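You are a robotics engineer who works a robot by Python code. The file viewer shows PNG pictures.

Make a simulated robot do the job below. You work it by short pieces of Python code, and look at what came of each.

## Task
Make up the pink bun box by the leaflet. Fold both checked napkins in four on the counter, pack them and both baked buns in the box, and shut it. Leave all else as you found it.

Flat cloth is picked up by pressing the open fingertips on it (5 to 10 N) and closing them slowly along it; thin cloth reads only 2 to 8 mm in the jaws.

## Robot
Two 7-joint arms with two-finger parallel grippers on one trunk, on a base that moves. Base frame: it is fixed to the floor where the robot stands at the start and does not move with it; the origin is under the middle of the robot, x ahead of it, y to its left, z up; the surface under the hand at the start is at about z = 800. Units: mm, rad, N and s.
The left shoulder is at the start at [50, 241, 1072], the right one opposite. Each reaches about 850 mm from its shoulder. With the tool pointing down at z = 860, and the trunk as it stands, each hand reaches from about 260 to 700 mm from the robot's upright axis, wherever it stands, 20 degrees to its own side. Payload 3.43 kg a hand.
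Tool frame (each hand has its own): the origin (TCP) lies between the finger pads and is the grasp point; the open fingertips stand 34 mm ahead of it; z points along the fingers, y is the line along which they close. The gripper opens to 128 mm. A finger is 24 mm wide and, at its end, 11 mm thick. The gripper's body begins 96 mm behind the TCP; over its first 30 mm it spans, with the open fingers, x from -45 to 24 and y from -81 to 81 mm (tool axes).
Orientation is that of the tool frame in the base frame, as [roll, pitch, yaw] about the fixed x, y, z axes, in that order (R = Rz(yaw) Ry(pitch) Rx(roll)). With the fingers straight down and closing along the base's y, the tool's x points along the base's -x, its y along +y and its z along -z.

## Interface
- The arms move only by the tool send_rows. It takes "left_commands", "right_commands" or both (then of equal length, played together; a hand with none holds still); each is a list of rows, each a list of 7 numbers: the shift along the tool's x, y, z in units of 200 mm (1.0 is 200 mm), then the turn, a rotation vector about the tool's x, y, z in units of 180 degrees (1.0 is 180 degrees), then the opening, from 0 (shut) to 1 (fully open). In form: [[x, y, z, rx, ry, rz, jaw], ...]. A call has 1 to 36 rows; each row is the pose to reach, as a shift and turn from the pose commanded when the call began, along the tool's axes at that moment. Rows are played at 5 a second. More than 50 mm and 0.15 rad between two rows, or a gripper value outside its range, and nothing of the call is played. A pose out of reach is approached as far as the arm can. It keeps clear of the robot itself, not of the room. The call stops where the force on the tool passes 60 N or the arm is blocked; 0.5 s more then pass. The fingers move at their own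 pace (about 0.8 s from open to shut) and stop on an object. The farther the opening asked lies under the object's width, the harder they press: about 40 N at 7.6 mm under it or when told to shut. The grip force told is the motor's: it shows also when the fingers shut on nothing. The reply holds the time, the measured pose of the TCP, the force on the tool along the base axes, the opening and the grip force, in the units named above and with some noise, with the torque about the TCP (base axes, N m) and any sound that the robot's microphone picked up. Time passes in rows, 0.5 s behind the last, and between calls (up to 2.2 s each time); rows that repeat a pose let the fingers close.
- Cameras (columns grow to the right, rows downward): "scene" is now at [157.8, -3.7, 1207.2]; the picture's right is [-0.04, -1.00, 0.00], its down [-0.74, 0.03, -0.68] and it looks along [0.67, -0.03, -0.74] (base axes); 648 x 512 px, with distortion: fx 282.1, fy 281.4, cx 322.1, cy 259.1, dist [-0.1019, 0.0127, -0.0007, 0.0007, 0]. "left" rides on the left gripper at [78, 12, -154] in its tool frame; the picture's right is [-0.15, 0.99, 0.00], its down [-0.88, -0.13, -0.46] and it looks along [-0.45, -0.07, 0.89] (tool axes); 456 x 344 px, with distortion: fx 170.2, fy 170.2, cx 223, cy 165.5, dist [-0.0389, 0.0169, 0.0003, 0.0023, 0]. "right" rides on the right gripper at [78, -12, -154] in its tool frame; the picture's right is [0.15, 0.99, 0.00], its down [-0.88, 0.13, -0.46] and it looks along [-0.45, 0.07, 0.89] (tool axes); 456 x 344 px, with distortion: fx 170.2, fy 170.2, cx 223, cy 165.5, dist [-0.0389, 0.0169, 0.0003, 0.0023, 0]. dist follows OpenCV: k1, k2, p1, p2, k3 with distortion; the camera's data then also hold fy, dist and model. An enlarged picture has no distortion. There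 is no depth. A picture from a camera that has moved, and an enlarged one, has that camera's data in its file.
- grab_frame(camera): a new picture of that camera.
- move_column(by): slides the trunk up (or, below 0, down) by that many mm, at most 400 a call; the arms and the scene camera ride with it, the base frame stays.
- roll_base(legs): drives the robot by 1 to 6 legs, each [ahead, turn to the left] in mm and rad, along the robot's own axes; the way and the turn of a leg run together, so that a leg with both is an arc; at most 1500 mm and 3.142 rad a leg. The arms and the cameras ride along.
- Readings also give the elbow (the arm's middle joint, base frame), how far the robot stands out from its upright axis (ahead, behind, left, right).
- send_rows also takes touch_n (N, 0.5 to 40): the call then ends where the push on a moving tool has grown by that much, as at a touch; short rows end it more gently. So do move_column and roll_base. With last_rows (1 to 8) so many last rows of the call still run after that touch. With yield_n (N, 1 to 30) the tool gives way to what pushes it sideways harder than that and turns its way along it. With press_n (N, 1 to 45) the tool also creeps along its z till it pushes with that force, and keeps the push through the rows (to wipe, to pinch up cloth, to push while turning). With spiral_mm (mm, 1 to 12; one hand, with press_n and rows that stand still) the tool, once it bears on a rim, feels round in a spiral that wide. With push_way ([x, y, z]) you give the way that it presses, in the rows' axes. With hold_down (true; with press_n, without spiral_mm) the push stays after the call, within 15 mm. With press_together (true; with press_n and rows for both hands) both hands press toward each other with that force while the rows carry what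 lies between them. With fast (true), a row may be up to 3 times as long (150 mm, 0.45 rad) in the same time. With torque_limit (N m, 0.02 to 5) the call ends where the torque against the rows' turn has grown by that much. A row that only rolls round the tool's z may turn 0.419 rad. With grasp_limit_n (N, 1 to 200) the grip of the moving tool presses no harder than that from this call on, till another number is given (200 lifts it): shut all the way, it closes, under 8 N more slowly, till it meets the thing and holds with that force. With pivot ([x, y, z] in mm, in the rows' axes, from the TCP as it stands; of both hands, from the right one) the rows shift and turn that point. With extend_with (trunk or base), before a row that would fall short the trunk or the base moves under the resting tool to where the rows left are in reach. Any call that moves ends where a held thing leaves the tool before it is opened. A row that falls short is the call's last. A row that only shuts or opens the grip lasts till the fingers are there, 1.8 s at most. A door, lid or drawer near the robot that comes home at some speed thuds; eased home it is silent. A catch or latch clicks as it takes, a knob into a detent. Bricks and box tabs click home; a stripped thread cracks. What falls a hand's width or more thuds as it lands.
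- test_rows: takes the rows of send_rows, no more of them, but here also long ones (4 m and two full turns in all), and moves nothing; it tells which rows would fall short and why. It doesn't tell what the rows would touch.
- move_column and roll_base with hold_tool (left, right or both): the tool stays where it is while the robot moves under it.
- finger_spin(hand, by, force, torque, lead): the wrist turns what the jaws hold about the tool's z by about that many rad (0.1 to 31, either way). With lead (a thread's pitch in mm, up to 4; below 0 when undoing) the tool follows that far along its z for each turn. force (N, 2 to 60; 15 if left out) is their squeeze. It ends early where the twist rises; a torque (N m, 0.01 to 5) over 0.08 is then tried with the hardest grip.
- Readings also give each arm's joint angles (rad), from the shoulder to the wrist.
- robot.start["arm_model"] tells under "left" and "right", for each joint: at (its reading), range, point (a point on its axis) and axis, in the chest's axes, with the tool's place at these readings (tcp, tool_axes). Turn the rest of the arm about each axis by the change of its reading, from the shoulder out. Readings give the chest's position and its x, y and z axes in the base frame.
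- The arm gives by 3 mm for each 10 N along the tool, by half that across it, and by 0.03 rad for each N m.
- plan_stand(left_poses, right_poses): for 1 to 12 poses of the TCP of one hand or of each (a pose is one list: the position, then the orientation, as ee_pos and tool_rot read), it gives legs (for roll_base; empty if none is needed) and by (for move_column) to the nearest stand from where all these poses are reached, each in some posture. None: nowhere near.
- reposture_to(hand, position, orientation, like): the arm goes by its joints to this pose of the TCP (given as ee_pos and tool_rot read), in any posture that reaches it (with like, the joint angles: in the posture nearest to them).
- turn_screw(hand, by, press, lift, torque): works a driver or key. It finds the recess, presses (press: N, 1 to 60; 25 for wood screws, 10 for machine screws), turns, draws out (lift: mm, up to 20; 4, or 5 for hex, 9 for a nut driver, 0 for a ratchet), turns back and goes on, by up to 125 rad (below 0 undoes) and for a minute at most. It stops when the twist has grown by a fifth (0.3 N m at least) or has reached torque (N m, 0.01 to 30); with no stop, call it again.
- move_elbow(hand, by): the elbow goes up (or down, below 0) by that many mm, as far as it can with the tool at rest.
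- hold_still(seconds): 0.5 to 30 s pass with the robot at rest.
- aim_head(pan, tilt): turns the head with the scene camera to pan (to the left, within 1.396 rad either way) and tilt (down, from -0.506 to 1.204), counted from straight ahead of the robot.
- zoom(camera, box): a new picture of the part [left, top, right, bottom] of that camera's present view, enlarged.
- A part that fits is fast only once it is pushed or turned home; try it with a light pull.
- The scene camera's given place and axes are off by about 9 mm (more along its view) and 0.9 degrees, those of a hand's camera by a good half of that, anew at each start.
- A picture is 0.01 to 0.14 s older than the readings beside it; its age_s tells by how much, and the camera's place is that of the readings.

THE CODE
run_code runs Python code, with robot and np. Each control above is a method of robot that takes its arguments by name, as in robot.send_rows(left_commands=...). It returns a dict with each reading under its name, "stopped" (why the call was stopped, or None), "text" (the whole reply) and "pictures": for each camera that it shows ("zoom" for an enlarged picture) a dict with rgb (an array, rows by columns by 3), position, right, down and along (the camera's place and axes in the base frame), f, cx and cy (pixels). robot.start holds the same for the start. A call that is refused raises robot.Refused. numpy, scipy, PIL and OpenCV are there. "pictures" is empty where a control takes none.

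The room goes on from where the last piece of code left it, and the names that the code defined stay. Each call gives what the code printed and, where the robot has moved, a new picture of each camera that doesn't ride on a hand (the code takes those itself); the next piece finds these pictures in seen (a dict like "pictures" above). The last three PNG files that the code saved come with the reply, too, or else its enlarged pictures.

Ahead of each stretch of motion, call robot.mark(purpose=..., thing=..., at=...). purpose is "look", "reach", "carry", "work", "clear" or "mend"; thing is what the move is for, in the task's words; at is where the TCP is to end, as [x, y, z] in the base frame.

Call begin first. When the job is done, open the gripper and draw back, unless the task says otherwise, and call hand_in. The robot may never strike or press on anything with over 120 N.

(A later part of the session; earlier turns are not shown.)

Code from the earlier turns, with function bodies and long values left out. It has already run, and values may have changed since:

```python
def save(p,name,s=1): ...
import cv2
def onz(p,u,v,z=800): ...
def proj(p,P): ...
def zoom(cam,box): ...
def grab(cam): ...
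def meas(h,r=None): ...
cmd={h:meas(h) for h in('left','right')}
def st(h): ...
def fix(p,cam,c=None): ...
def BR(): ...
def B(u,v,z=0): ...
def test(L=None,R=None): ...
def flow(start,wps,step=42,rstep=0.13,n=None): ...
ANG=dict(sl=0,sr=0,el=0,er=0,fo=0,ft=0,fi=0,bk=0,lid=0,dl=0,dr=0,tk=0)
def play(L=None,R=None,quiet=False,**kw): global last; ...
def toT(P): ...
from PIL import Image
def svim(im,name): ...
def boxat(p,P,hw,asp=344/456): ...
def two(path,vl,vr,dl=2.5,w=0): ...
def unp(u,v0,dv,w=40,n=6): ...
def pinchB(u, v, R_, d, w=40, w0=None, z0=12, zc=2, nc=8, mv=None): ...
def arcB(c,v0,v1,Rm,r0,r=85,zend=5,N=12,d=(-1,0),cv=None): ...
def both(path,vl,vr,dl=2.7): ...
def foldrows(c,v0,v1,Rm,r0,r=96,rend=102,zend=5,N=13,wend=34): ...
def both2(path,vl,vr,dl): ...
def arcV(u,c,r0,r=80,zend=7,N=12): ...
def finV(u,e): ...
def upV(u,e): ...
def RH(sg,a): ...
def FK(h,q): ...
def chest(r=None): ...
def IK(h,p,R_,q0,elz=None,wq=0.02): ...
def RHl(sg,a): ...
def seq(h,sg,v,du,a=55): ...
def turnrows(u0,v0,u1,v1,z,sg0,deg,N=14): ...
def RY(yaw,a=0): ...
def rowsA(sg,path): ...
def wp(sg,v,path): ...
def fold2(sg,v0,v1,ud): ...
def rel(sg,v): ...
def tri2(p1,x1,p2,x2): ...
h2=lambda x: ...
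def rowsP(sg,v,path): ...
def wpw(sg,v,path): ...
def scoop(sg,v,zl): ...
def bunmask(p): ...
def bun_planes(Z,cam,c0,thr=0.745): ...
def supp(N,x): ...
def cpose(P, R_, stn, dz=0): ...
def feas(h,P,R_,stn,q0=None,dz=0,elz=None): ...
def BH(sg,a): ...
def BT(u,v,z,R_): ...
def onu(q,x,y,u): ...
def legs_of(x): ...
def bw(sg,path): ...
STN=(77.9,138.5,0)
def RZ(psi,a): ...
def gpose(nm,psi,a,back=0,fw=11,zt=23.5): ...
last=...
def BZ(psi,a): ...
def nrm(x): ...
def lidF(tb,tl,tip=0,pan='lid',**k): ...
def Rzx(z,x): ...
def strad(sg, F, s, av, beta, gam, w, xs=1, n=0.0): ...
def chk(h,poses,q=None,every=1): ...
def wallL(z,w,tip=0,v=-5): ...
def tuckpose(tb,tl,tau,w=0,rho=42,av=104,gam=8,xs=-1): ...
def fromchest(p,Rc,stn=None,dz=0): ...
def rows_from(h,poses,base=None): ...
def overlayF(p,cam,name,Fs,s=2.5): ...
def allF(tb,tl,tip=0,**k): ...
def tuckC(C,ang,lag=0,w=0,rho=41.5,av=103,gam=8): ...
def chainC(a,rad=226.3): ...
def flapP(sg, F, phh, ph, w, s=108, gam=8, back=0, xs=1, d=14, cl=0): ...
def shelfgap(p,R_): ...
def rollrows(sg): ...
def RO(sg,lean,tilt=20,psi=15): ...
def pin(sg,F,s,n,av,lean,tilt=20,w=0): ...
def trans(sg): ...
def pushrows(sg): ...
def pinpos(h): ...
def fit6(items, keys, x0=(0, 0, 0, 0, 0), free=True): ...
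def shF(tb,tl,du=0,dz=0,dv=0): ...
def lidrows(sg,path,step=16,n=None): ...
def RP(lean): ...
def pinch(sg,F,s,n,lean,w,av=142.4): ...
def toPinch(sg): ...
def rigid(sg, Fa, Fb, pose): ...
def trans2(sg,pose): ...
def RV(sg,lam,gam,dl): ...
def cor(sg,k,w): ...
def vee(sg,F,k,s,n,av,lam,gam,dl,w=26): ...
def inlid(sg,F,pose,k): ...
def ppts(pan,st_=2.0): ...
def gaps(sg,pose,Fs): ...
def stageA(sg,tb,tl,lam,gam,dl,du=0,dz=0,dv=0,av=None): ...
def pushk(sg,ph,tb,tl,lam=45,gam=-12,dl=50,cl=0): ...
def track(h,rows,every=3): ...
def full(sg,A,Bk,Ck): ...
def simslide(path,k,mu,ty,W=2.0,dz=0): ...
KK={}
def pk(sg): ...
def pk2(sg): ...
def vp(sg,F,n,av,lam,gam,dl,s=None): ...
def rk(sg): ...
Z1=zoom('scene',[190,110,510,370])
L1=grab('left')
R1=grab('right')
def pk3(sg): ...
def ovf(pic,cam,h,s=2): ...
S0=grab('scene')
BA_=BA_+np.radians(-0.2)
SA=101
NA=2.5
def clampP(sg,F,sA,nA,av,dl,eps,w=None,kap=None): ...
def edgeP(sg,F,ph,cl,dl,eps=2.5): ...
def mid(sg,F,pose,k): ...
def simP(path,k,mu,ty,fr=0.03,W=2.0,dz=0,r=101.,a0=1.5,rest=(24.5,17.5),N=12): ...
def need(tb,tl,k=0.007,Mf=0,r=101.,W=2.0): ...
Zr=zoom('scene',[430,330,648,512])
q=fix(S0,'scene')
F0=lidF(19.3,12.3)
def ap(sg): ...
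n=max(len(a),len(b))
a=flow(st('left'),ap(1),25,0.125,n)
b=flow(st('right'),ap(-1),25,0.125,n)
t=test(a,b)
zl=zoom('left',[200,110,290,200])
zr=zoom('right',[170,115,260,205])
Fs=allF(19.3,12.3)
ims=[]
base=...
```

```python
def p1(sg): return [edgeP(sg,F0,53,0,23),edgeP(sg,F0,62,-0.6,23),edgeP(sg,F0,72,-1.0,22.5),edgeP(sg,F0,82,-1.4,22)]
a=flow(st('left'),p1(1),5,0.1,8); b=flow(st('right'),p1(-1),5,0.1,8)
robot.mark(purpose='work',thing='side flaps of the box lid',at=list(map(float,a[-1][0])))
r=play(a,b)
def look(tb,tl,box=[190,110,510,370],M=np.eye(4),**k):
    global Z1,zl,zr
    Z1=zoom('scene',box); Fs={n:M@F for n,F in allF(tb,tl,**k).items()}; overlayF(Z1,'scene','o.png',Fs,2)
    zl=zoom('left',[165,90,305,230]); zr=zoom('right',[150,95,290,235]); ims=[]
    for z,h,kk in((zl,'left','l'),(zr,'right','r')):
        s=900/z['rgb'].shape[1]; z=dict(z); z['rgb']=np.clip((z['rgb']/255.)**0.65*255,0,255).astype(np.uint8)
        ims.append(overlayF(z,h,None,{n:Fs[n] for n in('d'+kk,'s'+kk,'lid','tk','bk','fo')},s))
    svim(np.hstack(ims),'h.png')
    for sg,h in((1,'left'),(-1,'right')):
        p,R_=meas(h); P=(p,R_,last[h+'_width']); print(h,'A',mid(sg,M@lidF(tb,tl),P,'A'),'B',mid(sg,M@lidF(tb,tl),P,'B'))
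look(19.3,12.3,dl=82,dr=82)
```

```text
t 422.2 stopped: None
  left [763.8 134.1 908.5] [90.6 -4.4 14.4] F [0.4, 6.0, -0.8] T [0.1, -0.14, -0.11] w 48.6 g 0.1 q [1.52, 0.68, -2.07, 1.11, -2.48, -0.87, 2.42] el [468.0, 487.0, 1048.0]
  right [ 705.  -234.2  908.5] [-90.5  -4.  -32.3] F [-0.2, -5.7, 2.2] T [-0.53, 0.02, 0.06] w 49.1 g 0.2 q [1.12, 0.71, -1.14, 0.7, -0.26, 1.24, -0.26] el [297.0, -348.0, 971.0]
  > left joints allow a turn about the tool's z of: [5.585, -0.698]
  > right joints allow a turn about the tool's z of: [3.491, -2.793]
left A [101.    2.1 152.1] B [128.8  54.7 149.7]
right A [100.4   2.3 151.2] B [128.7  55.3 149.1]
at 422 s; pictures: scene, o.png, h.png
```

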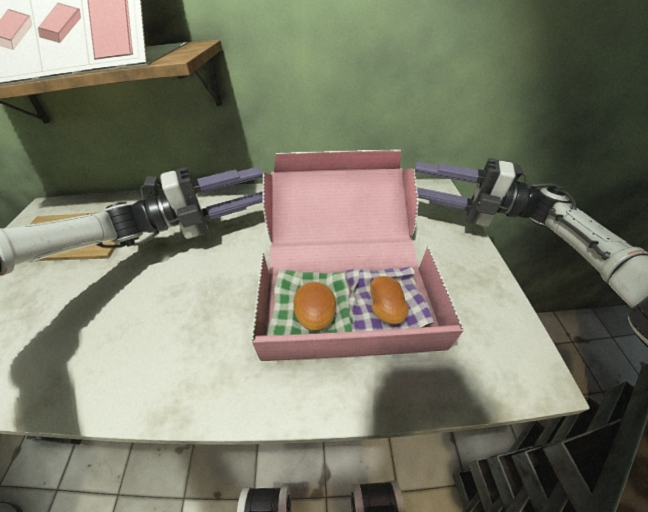

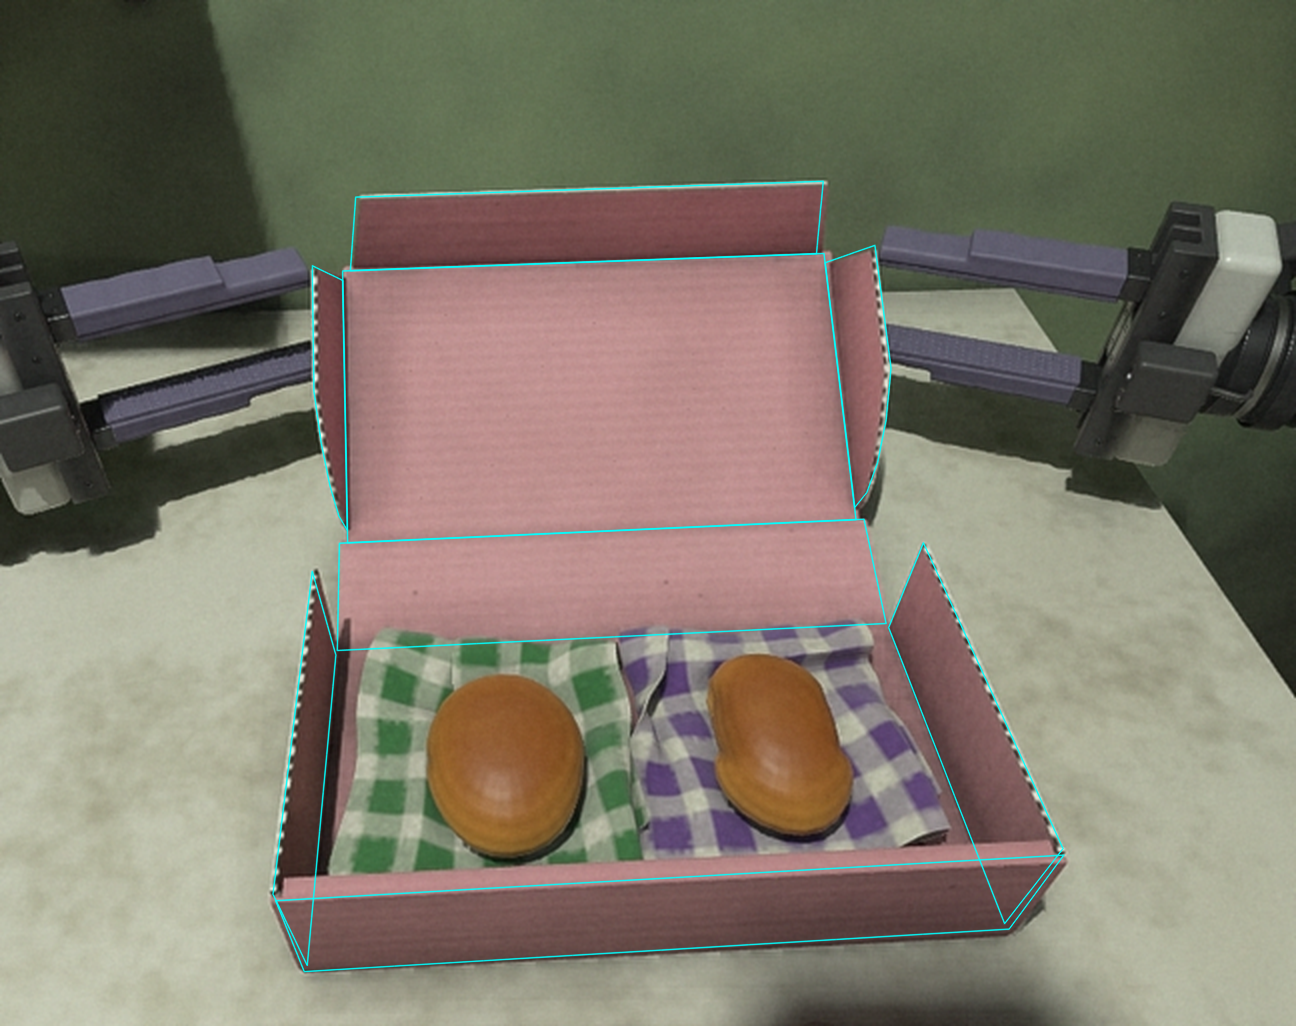

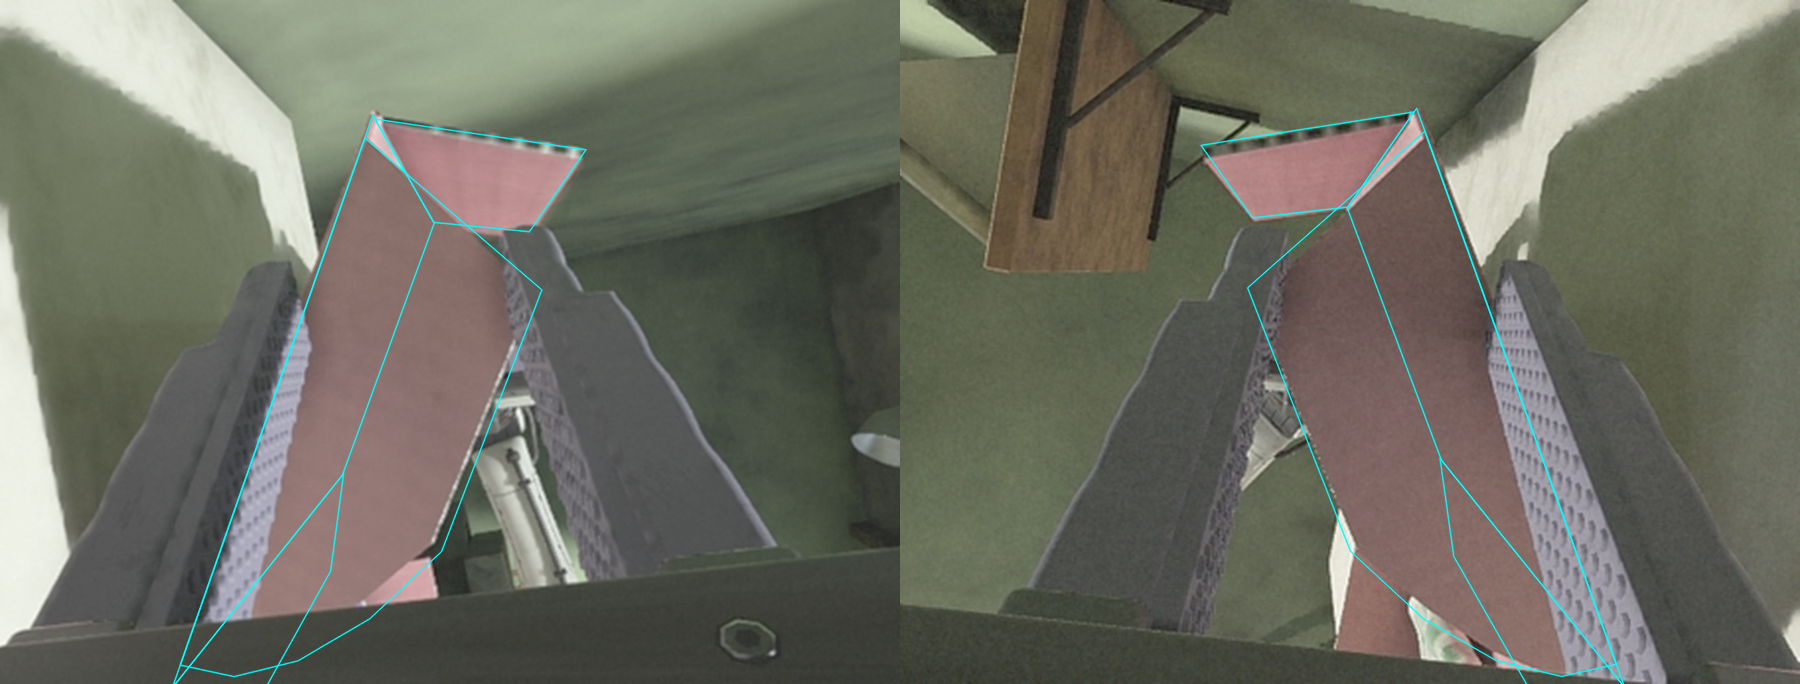

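```python
AVC=137.8
def p2(sg):
    d=-0.8 if sg>0 else 0
    return [clampP(sg,F0,SA,NA+d,143.5,22,2.5),clampP(sg,F0,SA,NA+d,AVC,22,2.5)]
def p3(sg):
    d=-0.8 if sg>0 else 0
    return [clampP(sg,lidF(24,17),SA,NA+d,AVC,20.5,2.5,45),clampP(sg,lidF(30,23),SA,NA+d,AVC,18,2.5,41)]
a=flow(st('left'),p2(1),4,0.1,5); b=flow(st('right'),p2(-1),4,0.1,5)
a+=flow(a[-1],p3(1),12,0.08,6); b+=flow(b[-1],p3(-1),12,0.08,6)
t=test(a,b)
if 'every row' in t['text']:
    robot.mark(purpose='work',thing='box lid',at=list(map(float,a[-1][0])))
    r=play(a,b); WC=41
    look(30,23,dl=92.5,dr=92.5)
```

```text
every row is in reach
  [ left off by [ 1.2  5.2 -0.9] 0.010 rad]
  [ right off by [-0.3 -4.7 -0.5] 0.014 rad]
t 425.1 stopped: None
  left [726.7 131.  939.2] [ 83.7 -24.1  12.4] F [3.9, 11.5, 0.3] T [0.43, -0.26, -0.33] w 41.6 g 0.0 q [1.48, 0.75, -1.96, 1.23, -2.52, -0.92, 2.04] el [457.0, 508.0, 1044.0]
  right [ 669.  -219.8  940. ] [-83.8 -24.2 -30.6] F [0.6, -13.0, 0.3] T [-0.57, -0.03, 0.17] w 40.7 g 1.2 q [1.02, 0.8, -1.04, 0.9, -0.21, 1.25, -0.6] el [268.0, -365.0, 965.0]
  > left joints allow a turn about the tool's z of: [5.236, -1.047]
  > right joints allow a turn about the tool's z of: [3.84, -2.618]
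left A [100.8  -0.3 143.2] B [125.7  46.  140.8]
right A [100.4   2.1 142.8] B [124.9  47.6 140.2]
at 425 s; pictures: scene, o.png, h.png
```

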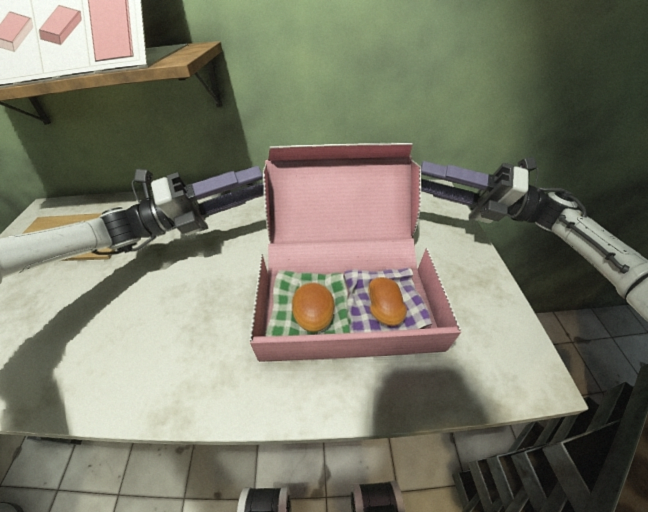

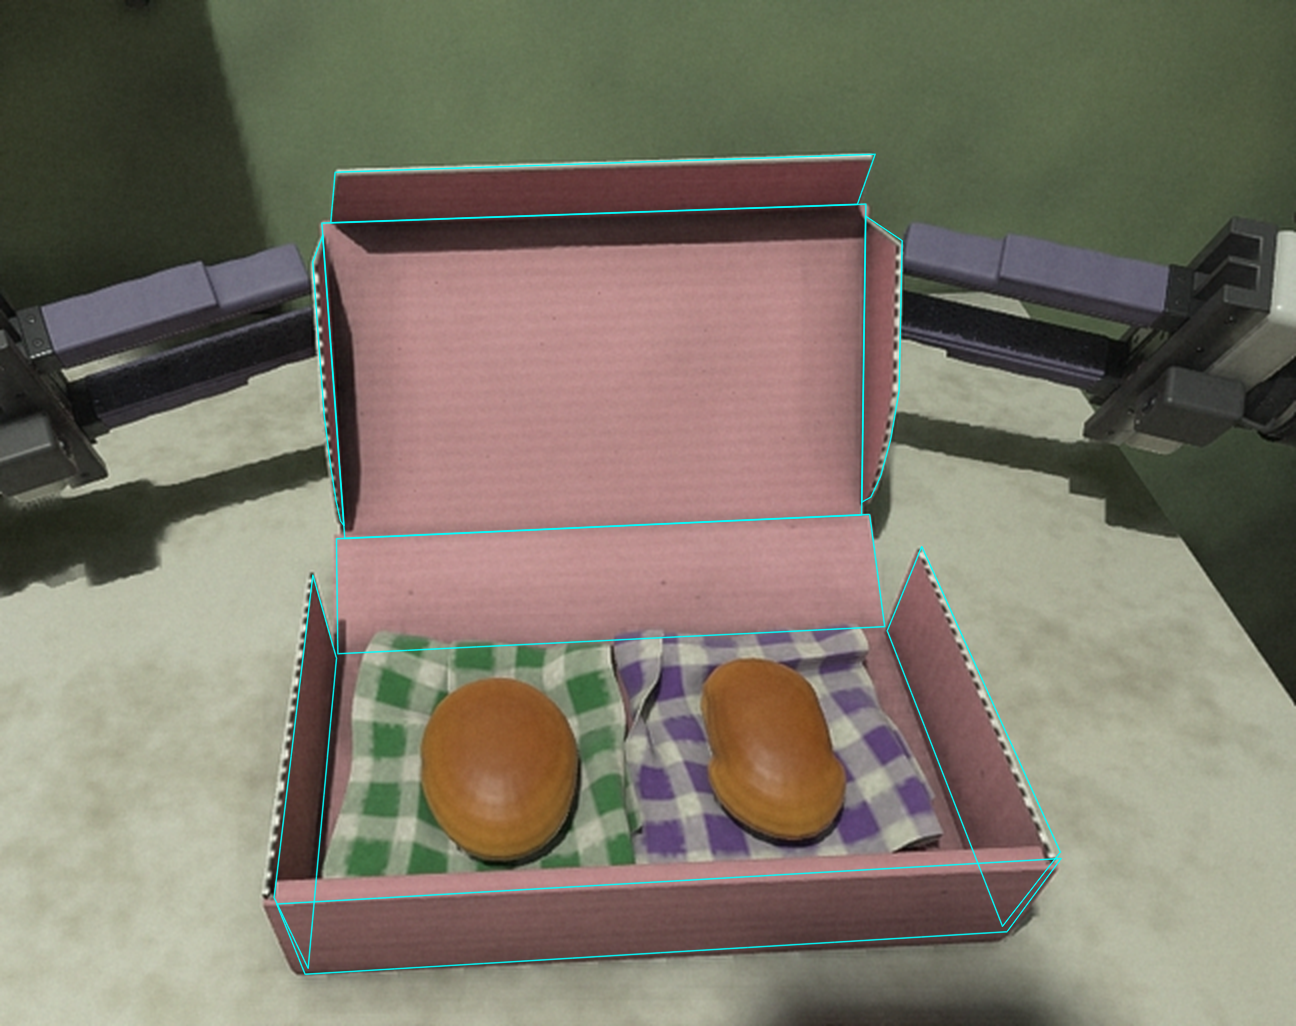

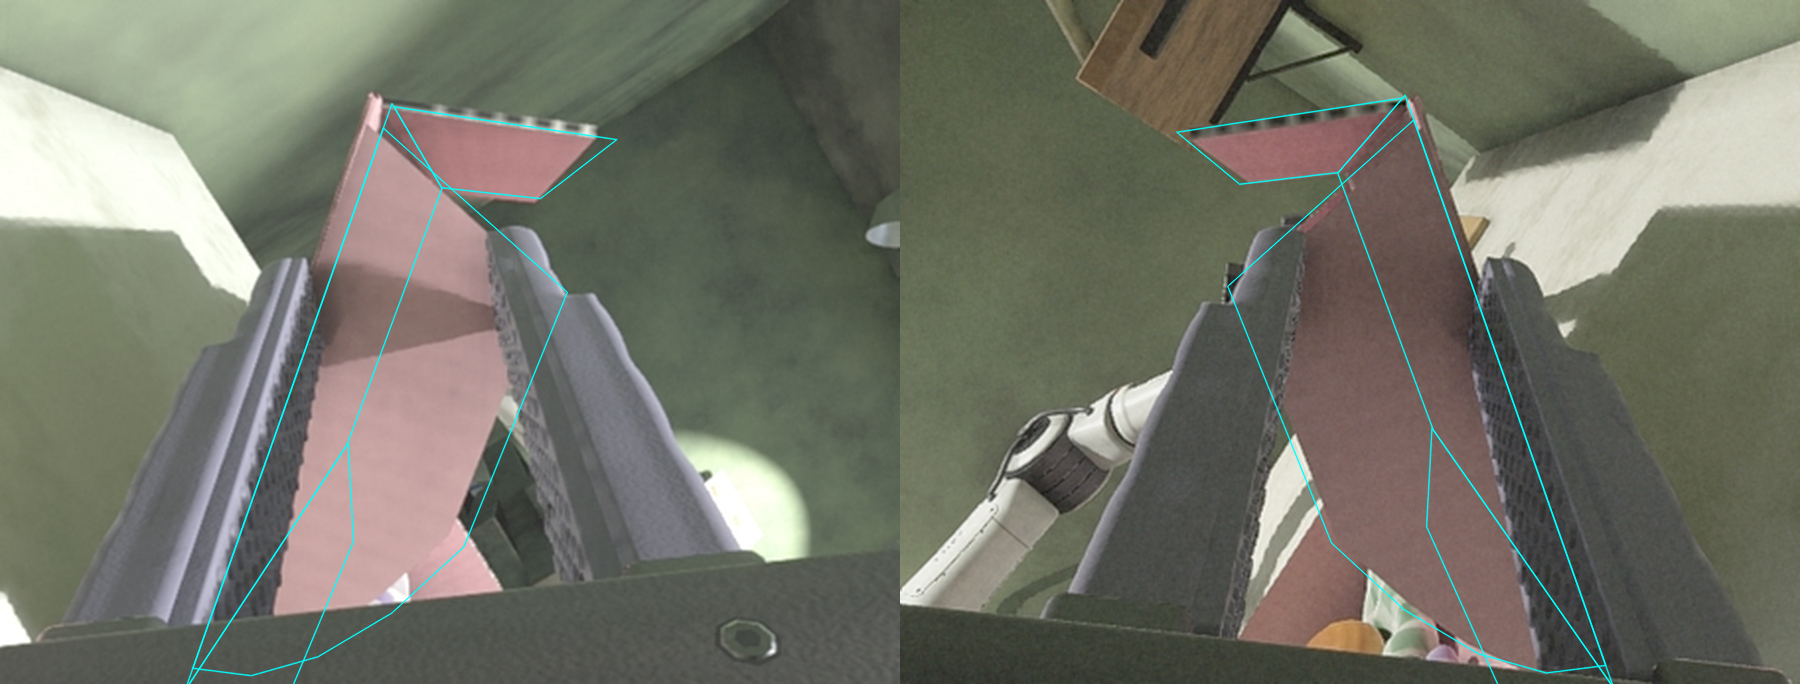

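```python
def crops(p,pts,name,half=22,s=8):
    ims=[]
    for (U,V) in pts:
        u,v=int(round((U+.5)/2-.5)),int(round((V+.5)/2-.5)); a=np.pad(p['rgb'],((half,half),(half,half),(0,0)),mode='edge')[v:v+2*half+1,u:u+2*half+1]
        im=np.array(Image.fromarray(a).resize((a.shape[1]*s//2,a.shape[0]*s//2),Image.LANCZOS)); c=(int(((U+.5)/2-u+half)*s/2),int(((V+.5)/2-v+half)*s/2)); cv2.drawMarker(im,c,(0,255,255),cv2.MARKER_CROSS,9,1); ims.append(im)
    while len(ims)%6: ims.append(ims[0]*0)
    svim(np.vstack([np.hstack(ims[i:i+6]) for i in range(0,len(ims),6)]),name)
its=[(Z1,'scene',2,'tk',451.5,126,338,169),(Z1,'scene',2,'tk',451.5,-126,872,154),(Z1,'scene',2,'lid',396,141.5,325,222),(Z1,'scene',2,'lid',396,-141.5,864,204),(Z1,'scene',2,'sl',167,209.3,311,574),(Z1,'scene',2,'sr',167,-209.3,919,550),(Z1,'scene',2,'sl',0.5,209.3,266,897),(Z1,'scene',2,'sr',0.5,-209.3,1052,857),(Z1,'scene',2,'bk',233,146,335,537),(Z1,'scene',2,'bk',233,-146,867,516)]
crops(Z1,[i[-2:] for i in its],'c.png')
s_=900/zl['rgb'].shape[1]
its+=[(zl,'left',s_,'lid',396,141.5,375,98),(zl,'left',s_,'tk',451.5,126,598,131),(zr,'right',s_,'lid',396,-141.5,514,100),(zr,'right',s_,'tk',451.5,-126,289,131)]
ANG.update(bk=30,lid=23,dl=92.5,dr=92.5)
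A1,x1,M1=fit6(its[:10],['bk','lid','tk'],free=False)
A1,x1,M1=fit6(its,['bk','lid','tk'],free=False)
for sg,h in((1,'left'),(-1,'right')):
    F=M1@lidF(A1['bk'],A1['lid']); p,R_=meas(h); print(h,'meas',mid(sg,F,(p,R_,last[h+'_width']),'A'),mid(sg,F,(p,R_,last[h+'_width']),'B'),'cmd',mid(sg,F,st(h),'A'))
```

```text
{'bk': 30.9, 'lid': 20.2, 'tk': 77.3} du,dv,yaw,pitch,dz [-0.5  3.1 -0.6 -0.  -0. ] rms 0.63
{'bk': 29.7, 'lid': 22.1, 'tk': 77.1} du,dv,yaw,pitch,dz [-0.5  3.1 -0.6 -0.  -0. ] rms 0.71
left meas [100.3   2.8 143.1] [124.2  49.6 140.4] cmd [100.5   4.8 137.7]
right meas [101.7   2.9 142.9] [125.2  48.9 140.6] cmd [102.2   3.3 137.9]
at 425 s; pictures: c.png
```

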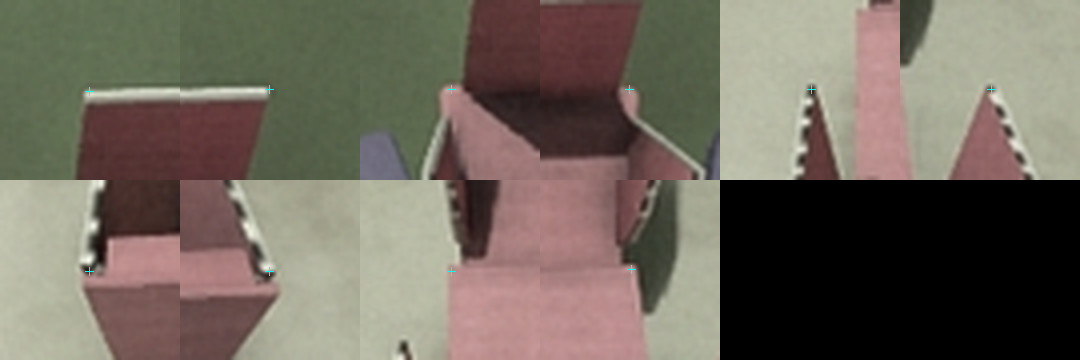

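```python
BO=B(-0.5,3.1,0); BA_=BA_+np.radians(-0.6); ANG.update(bk=29.7,lid=22.1,tk=77)
GR={1:[100.4,2.8],-1:[101.7,2.9]}
def comp():
    global CO
    CO={}
    for sg,h in((1,'left'),(-1,'right')):
        d=BR().T@(cmd[h][0]-meas(h)[0]); d[1]=0; CO[sg]=BR()@d
comp()
def ck(sg,tb,tl,dl,eps,av=None,du=0,dz=0):
    p,R_,w=clampP(sg,shF(tb,tl,du,dz),GR[sg][0],GR[sg][1],av or AVC,dl,eps); return (p+CO[sg],R_,w)
def carry(keys,n,go=True,purpose='work',**kw):
    a=flow(st('left'),[ck(1,*k) for k in keys],20,0.1,n); b=flow(st('right'),[ck(-1,*k) for k in keys],20,0.1,n)
    t=test(a,b)
    if go and 'every row' in t['text']:
        robot.mark(purpose=purpose,thing='box lid',at=list(map(float,a[-1][0]))); return play(a,b,**kw)
    return a,b
r=carry([(36.5,29.5,14,2.5),(39.5,37,11,2.5),(40.5,45,8,2.5)],9)
look(40.5,45,box=[180,110,520,380],dl=92.5,dr=92.5)
```

```text
every row is in reach
  [ left off by [1.5 5.2 0.2] 0.011 rad]
  [ right off by [ 0.3 -4.7  0.5] 0.014 rad]
t 427.5 stopped: None
  left [658.9 142.1 964.4] [ 77.8 -56.8   8.1] F [4.3, 10.7, 3.3] T [0.47, -0.35, 0.07] w 41.6 g 0.1 q [1.55, 0.84, -2.0, 1.37, -2.64, -1.06, 1.55] el [443.0, 532.0, 1063.0]
  right [ 600.  -207.3  965.7] [-78.7 -56.6 -26.6] F [0.5, -13.0, 2.5] T [-0.54, -0.09, 0.05] w 40.5 g 0.1 q [0.94, 0.91, -0.92, 1.1, -0.27, 1.38, -1.08] el [235.0, -384.0, 965.0]
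  > left joints allow a turn about the tool's z of: [4.712, -1.571]
  > right joints allow a turn about the tool's z of: [4.363, -2.094]
left A [101.5   1.9 143.2] B [126.1  48.3 140.7]
right A [102.7   2.3 142.8] B [127.   47.6 140.1]
at 427 s; pictures: scene, o.png, h.png
```

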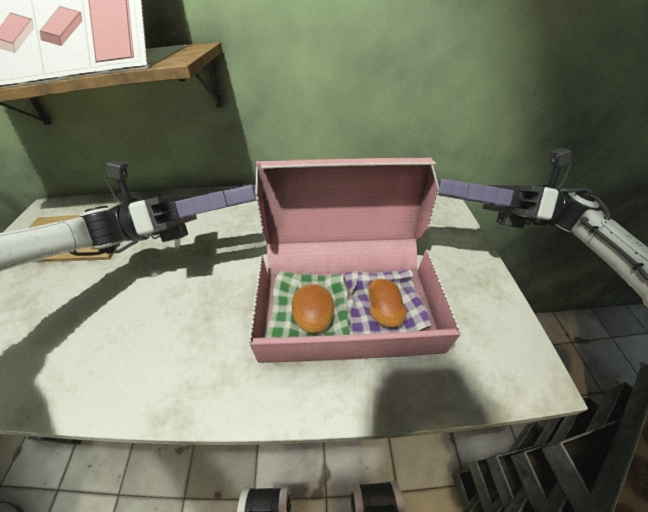

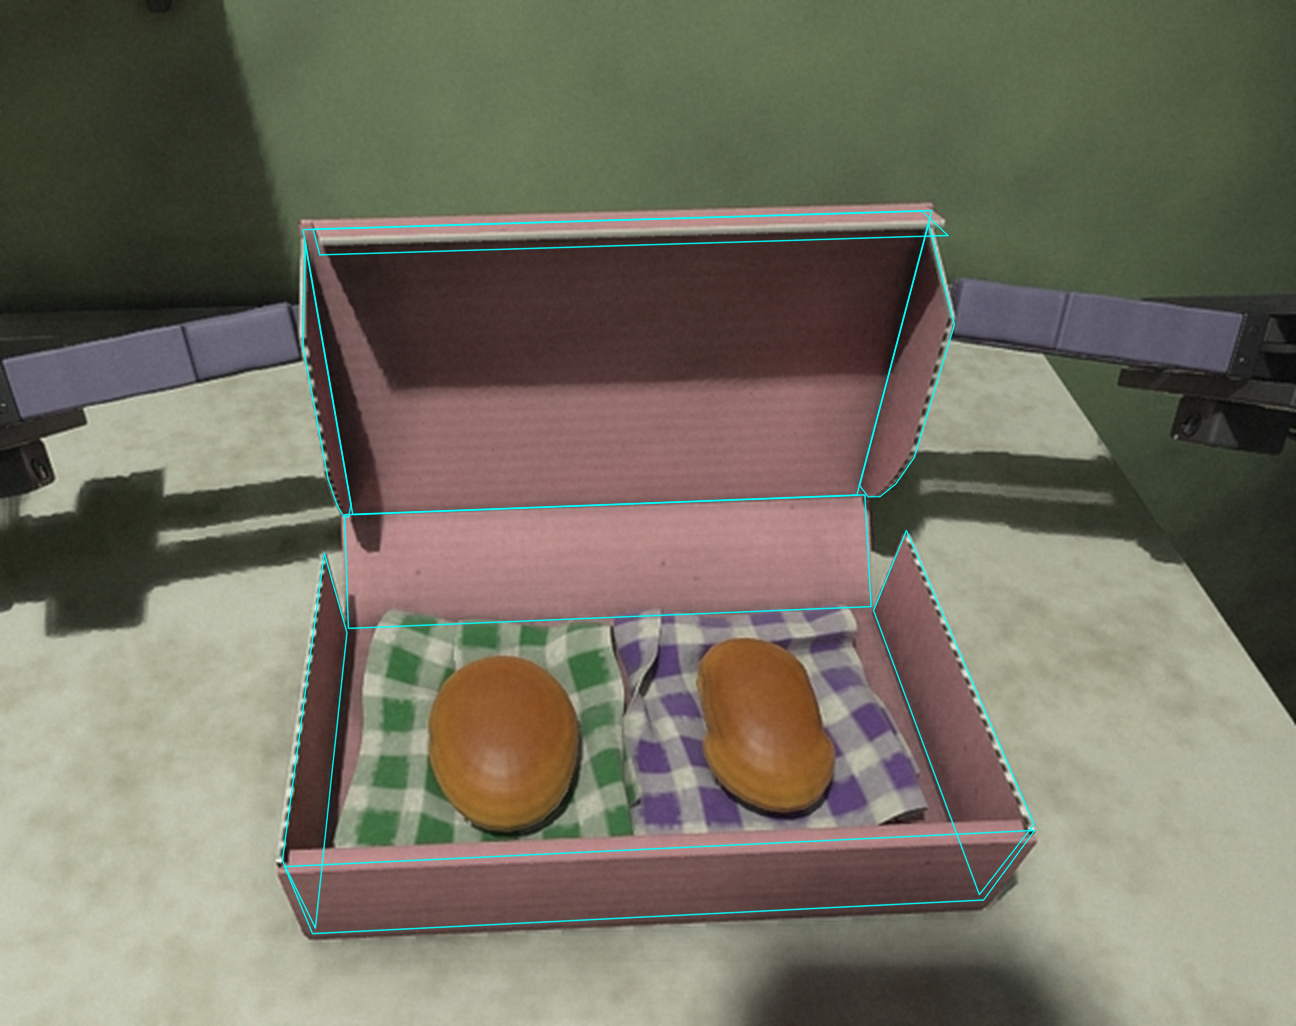

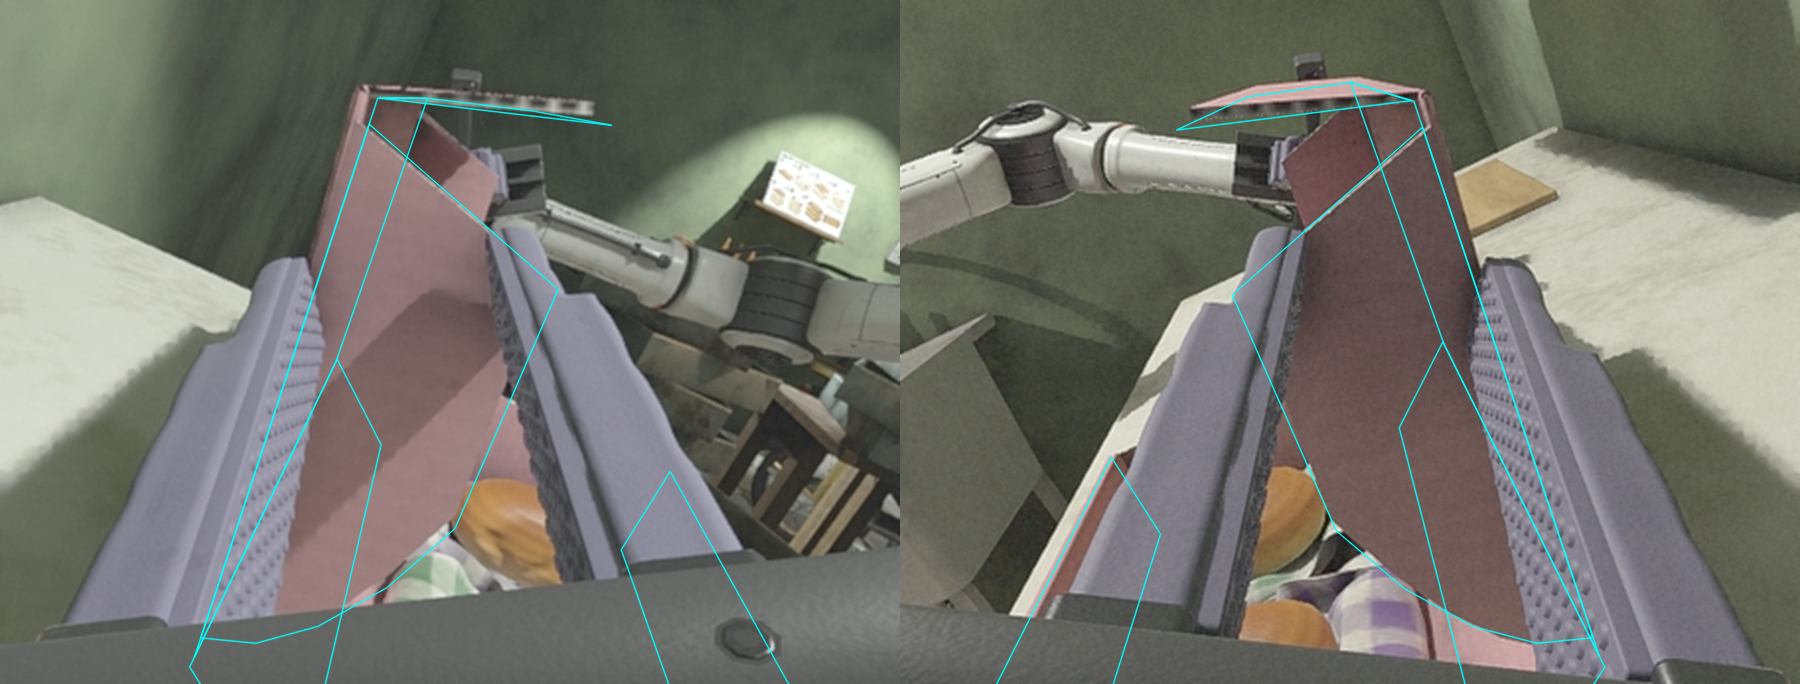

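```python
r=carry([(43.5,57,5,2.5),(50,69,4,2.5),(55,78,4,2.5)],9)
look(55,78,box=[200,150,500,390],dl=92.5,dr=92.5)
L1=grab('left'); R1=grab('right'); Fs=allF(55,78,dl=92.5,dr=92.5)
svim(np.hstack([overlayF(L1,'left',None,Fs,2),overlayF(R1,'right',None,Fs,2)]),'w.png')
```

```text
every row is in reach
  [ left off by [ 1.   5.3 -0. ] 0.015 rad]
  [ right off by [ 0.1 -4.2  1.4] 0.012 rad]
t 429.8 stopped: None
  left [563.3 157.9 927.5] [-69.  -73.8 151.8] F [2.8, 13.7, 3.0] T [0.21, -0.23, 0.54] w 41.8 g 1.4 q [1.5, 1.01, -2.03, 1.66, -2.74, -1.03, 0.62] el [408.0, 572.0, 1052.0]
  right [ 503.9 -190.   929.5] [  69.5  -73.9 -171.3] F [-1.5, -13.0, 5.7] T [-0.88, -0.08, -0.2] w 40.5 g 0.5 q [0.6, 1.08, -0.72, 1.41, -0.27, 1.39, -1.98] el [162.0, -403.0, 951.0]
  > left joints allow a turn about the tool's z of: [3.665, -2.618]
  > right joints allow a turn about the tool's z of: [5.411, -1.571]
left A [100.7   1.5 143.6] B [125.3  48.1 140.7]
right A [102.8   1.2 142.3] B [126.9  46.7 139.7]
at 430 s; pictures: scene, o.png, h.png, w.png
```

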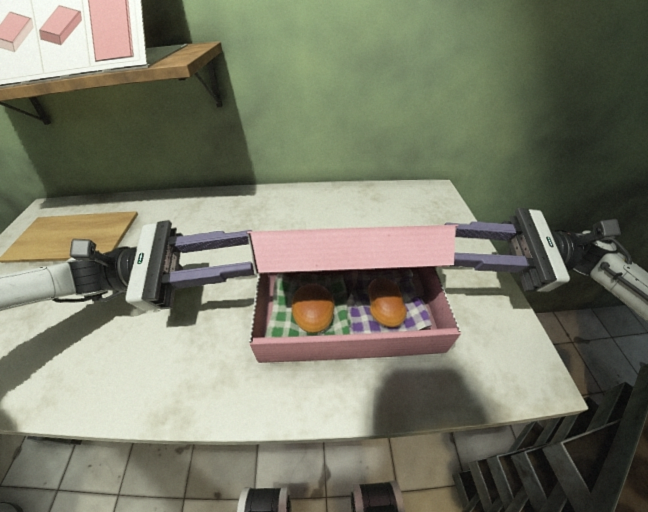

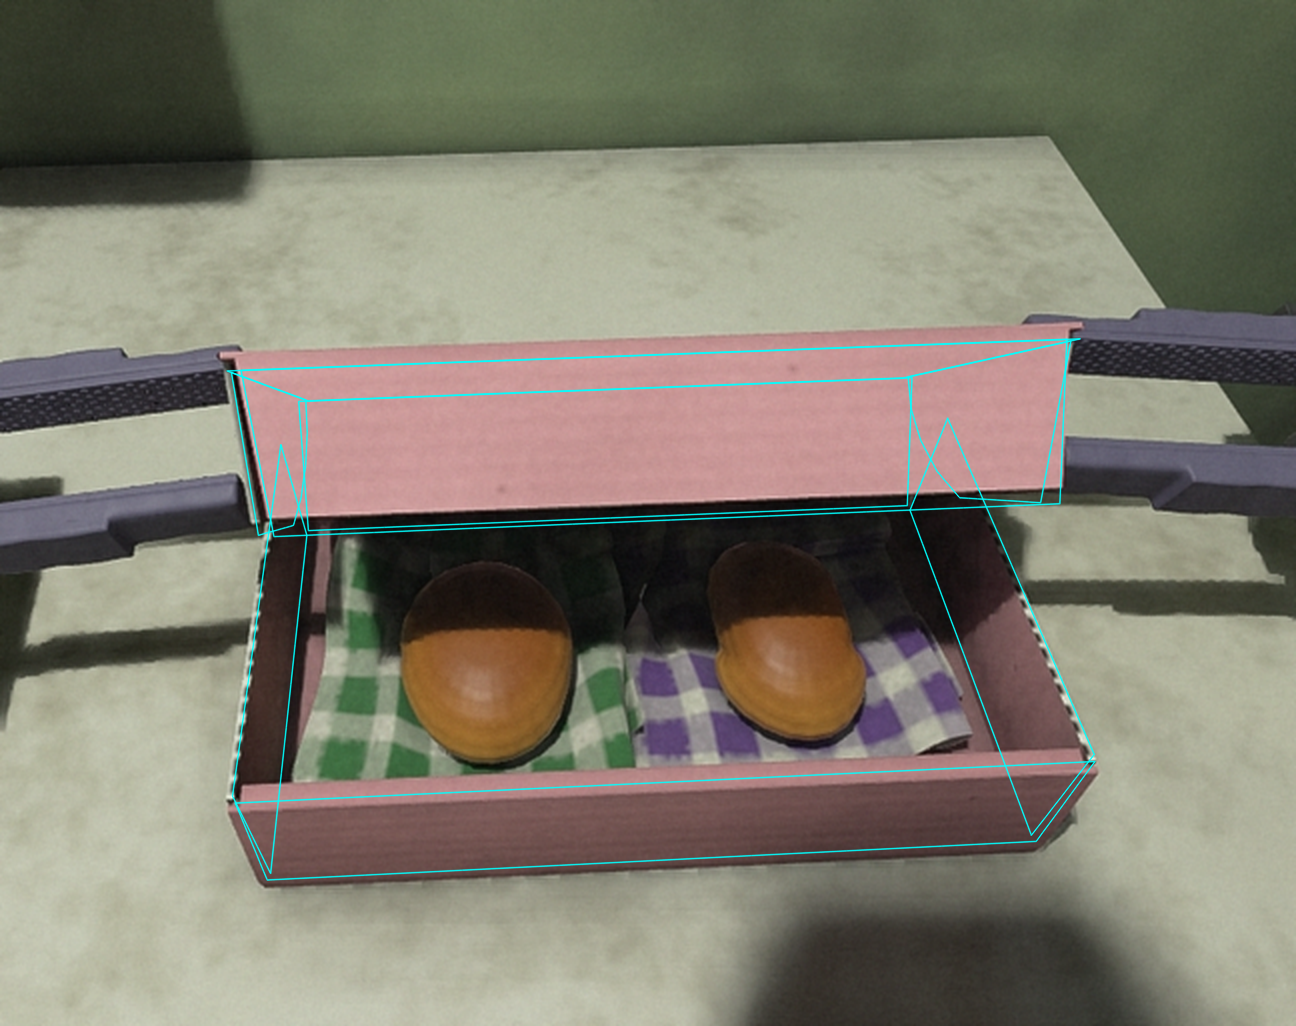

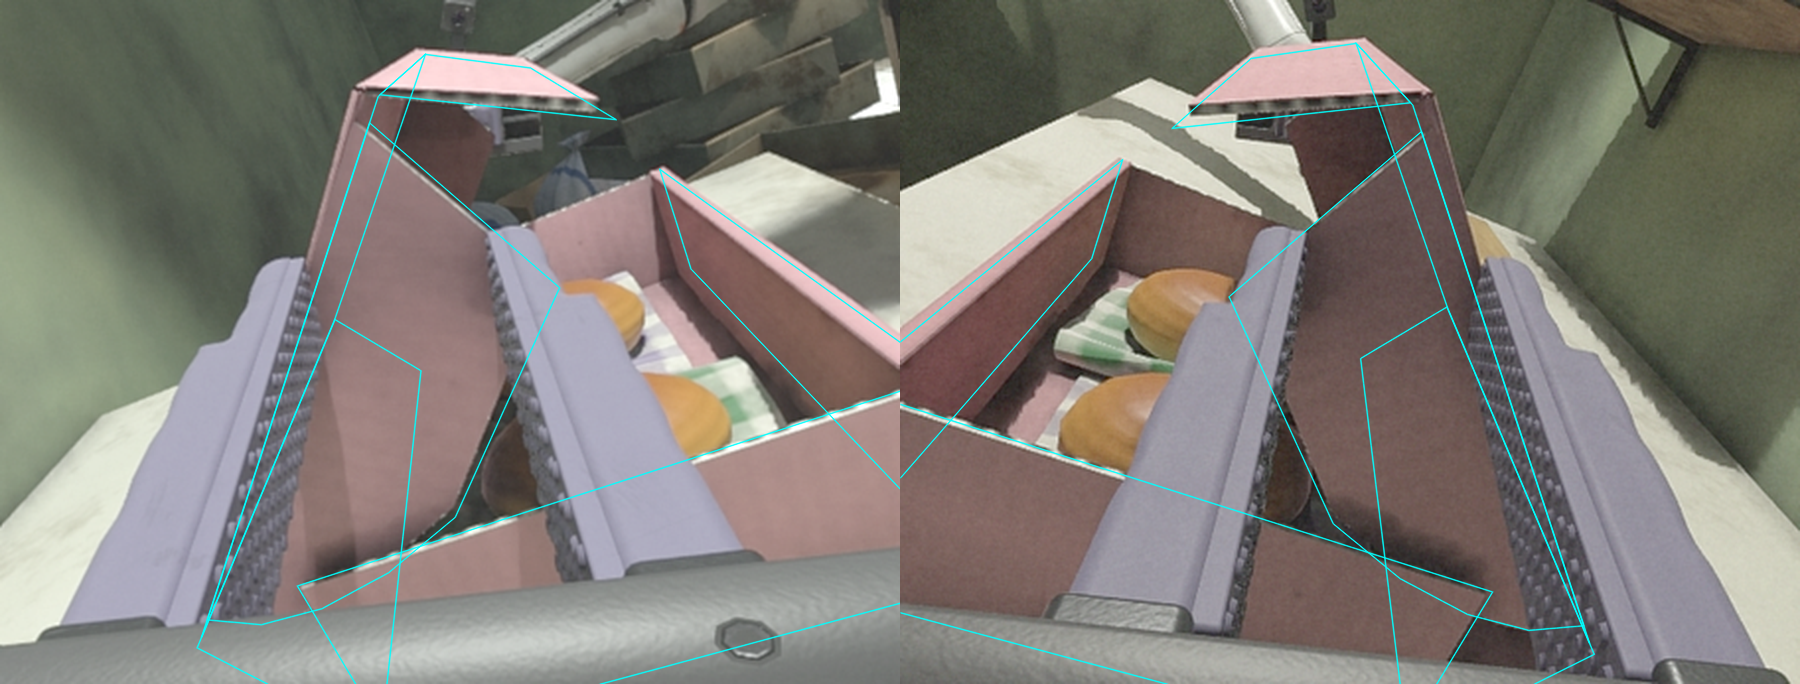

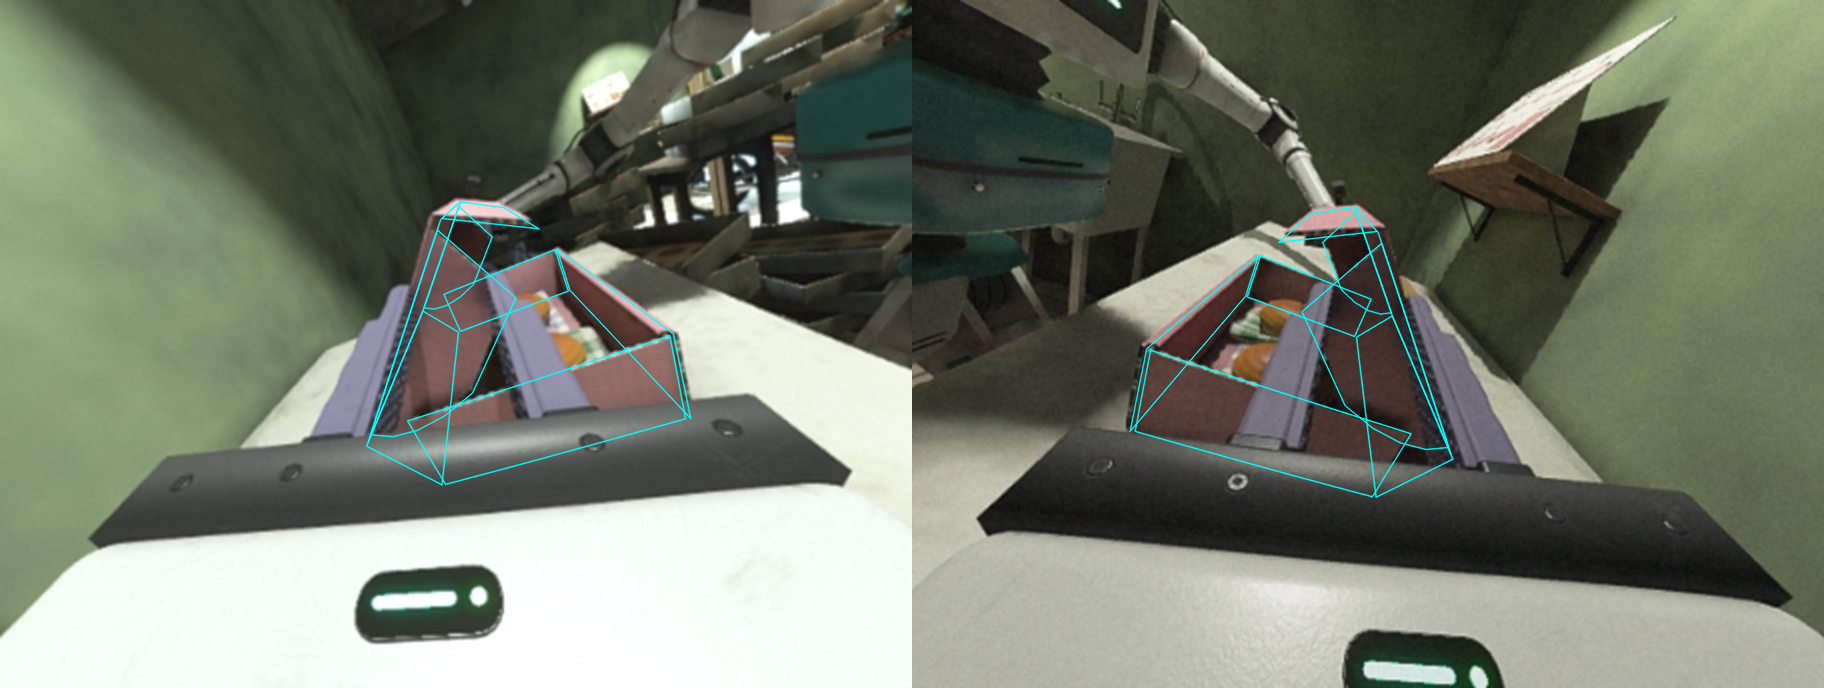

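```python
s_=900/zl['rgb'].shape[1]
its=[(Z1,'scene',2,'tk',451.5,126,260,521),(Z1,'scene',2,'tk',451.5,-126,1046,488),(Z1,'scene',2,'lid',396,141.5,222,356),(Z1,'scene',2,'lid',396,-141.5,1080,326),(Z1,'scene',2,'sl',0.5,209.3,231,799),(Z1,'scene',2,'sr',0.5,-209.3,1092,760)]
its+=[(zl,'left',s_,'lid',396,141.5,357,90),(zl,'left',s_,'tk',451.5,126,598,104),(zr,'right',s_,'lid',396,-141.5,531,95),(zr,'right',s_,'tk',451.5,-126,291,109),(zl,'left',s_,'sl',167,209.3,302,586),(zr,'right',s_,'sr',167,-209.3,588,592)]
ANG.update(bk=55,lid=77)
A1,x1,M1=fit6(its,['bk','lid','tk'],free=False)
for sg,h in((1,'left'),(-1,'right')):
    F=M1@lidF(A1['bk'],A1['lid']); p,R_=meas(h); print(h,'meas',mid(sg,F,(p,R_,last[h+'_width']),'A'),mid(sg,F,(p,R_,last[h+'_width']),'B'),'cmd',mid(sg,F,st(h),'A'))
print('elbow T',toT(last['right_elbow']))
Zq=zoom('left',[250,10,420,180]); s=1000/Zq['rgb'].shape[1]
im=np.array(Image.fromarray(np.clip((Zq['rgb']/255.)**0.6*255,0,255).astype(np.uint8)).resize((1000,int(Zq['rgb'].shape[0]*s))))
S0=grab('scene'); q=fix(S0,'scene'); ql=fix(Zq,'left')
for z in range(500,1051,50):
    uv=proj(ql,onz(q,641,364,z))[0]*s; cv2.circle(im,tuple(int(x) for x in uv),4,(0,255,255),1); cv2.putText(im,str(z),(int(uv[0])+5,int(uv[1])),0,0.45,(0,255,255),1)
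svim(im,'q.png')
```

```text
{'bk': 54.3, 'lid': 76.7, 'tk': 77.1} du,dv,yaw,pitch,dz [-1.5  1.2 -0.1 -0.  -0. ] rms 1.13
left meas [100.5   4.1 142.5] [123.5  51.6 139.6] cmd [101.5   5.7 136.8]
right meas [102.4   3.7 143.3] [124.9  49.9 140.8] cmd [101.5   4.8 138.8]
elbow T [ 228.5 -369.4  151. ]
at 430 s; pictures: q.png
```

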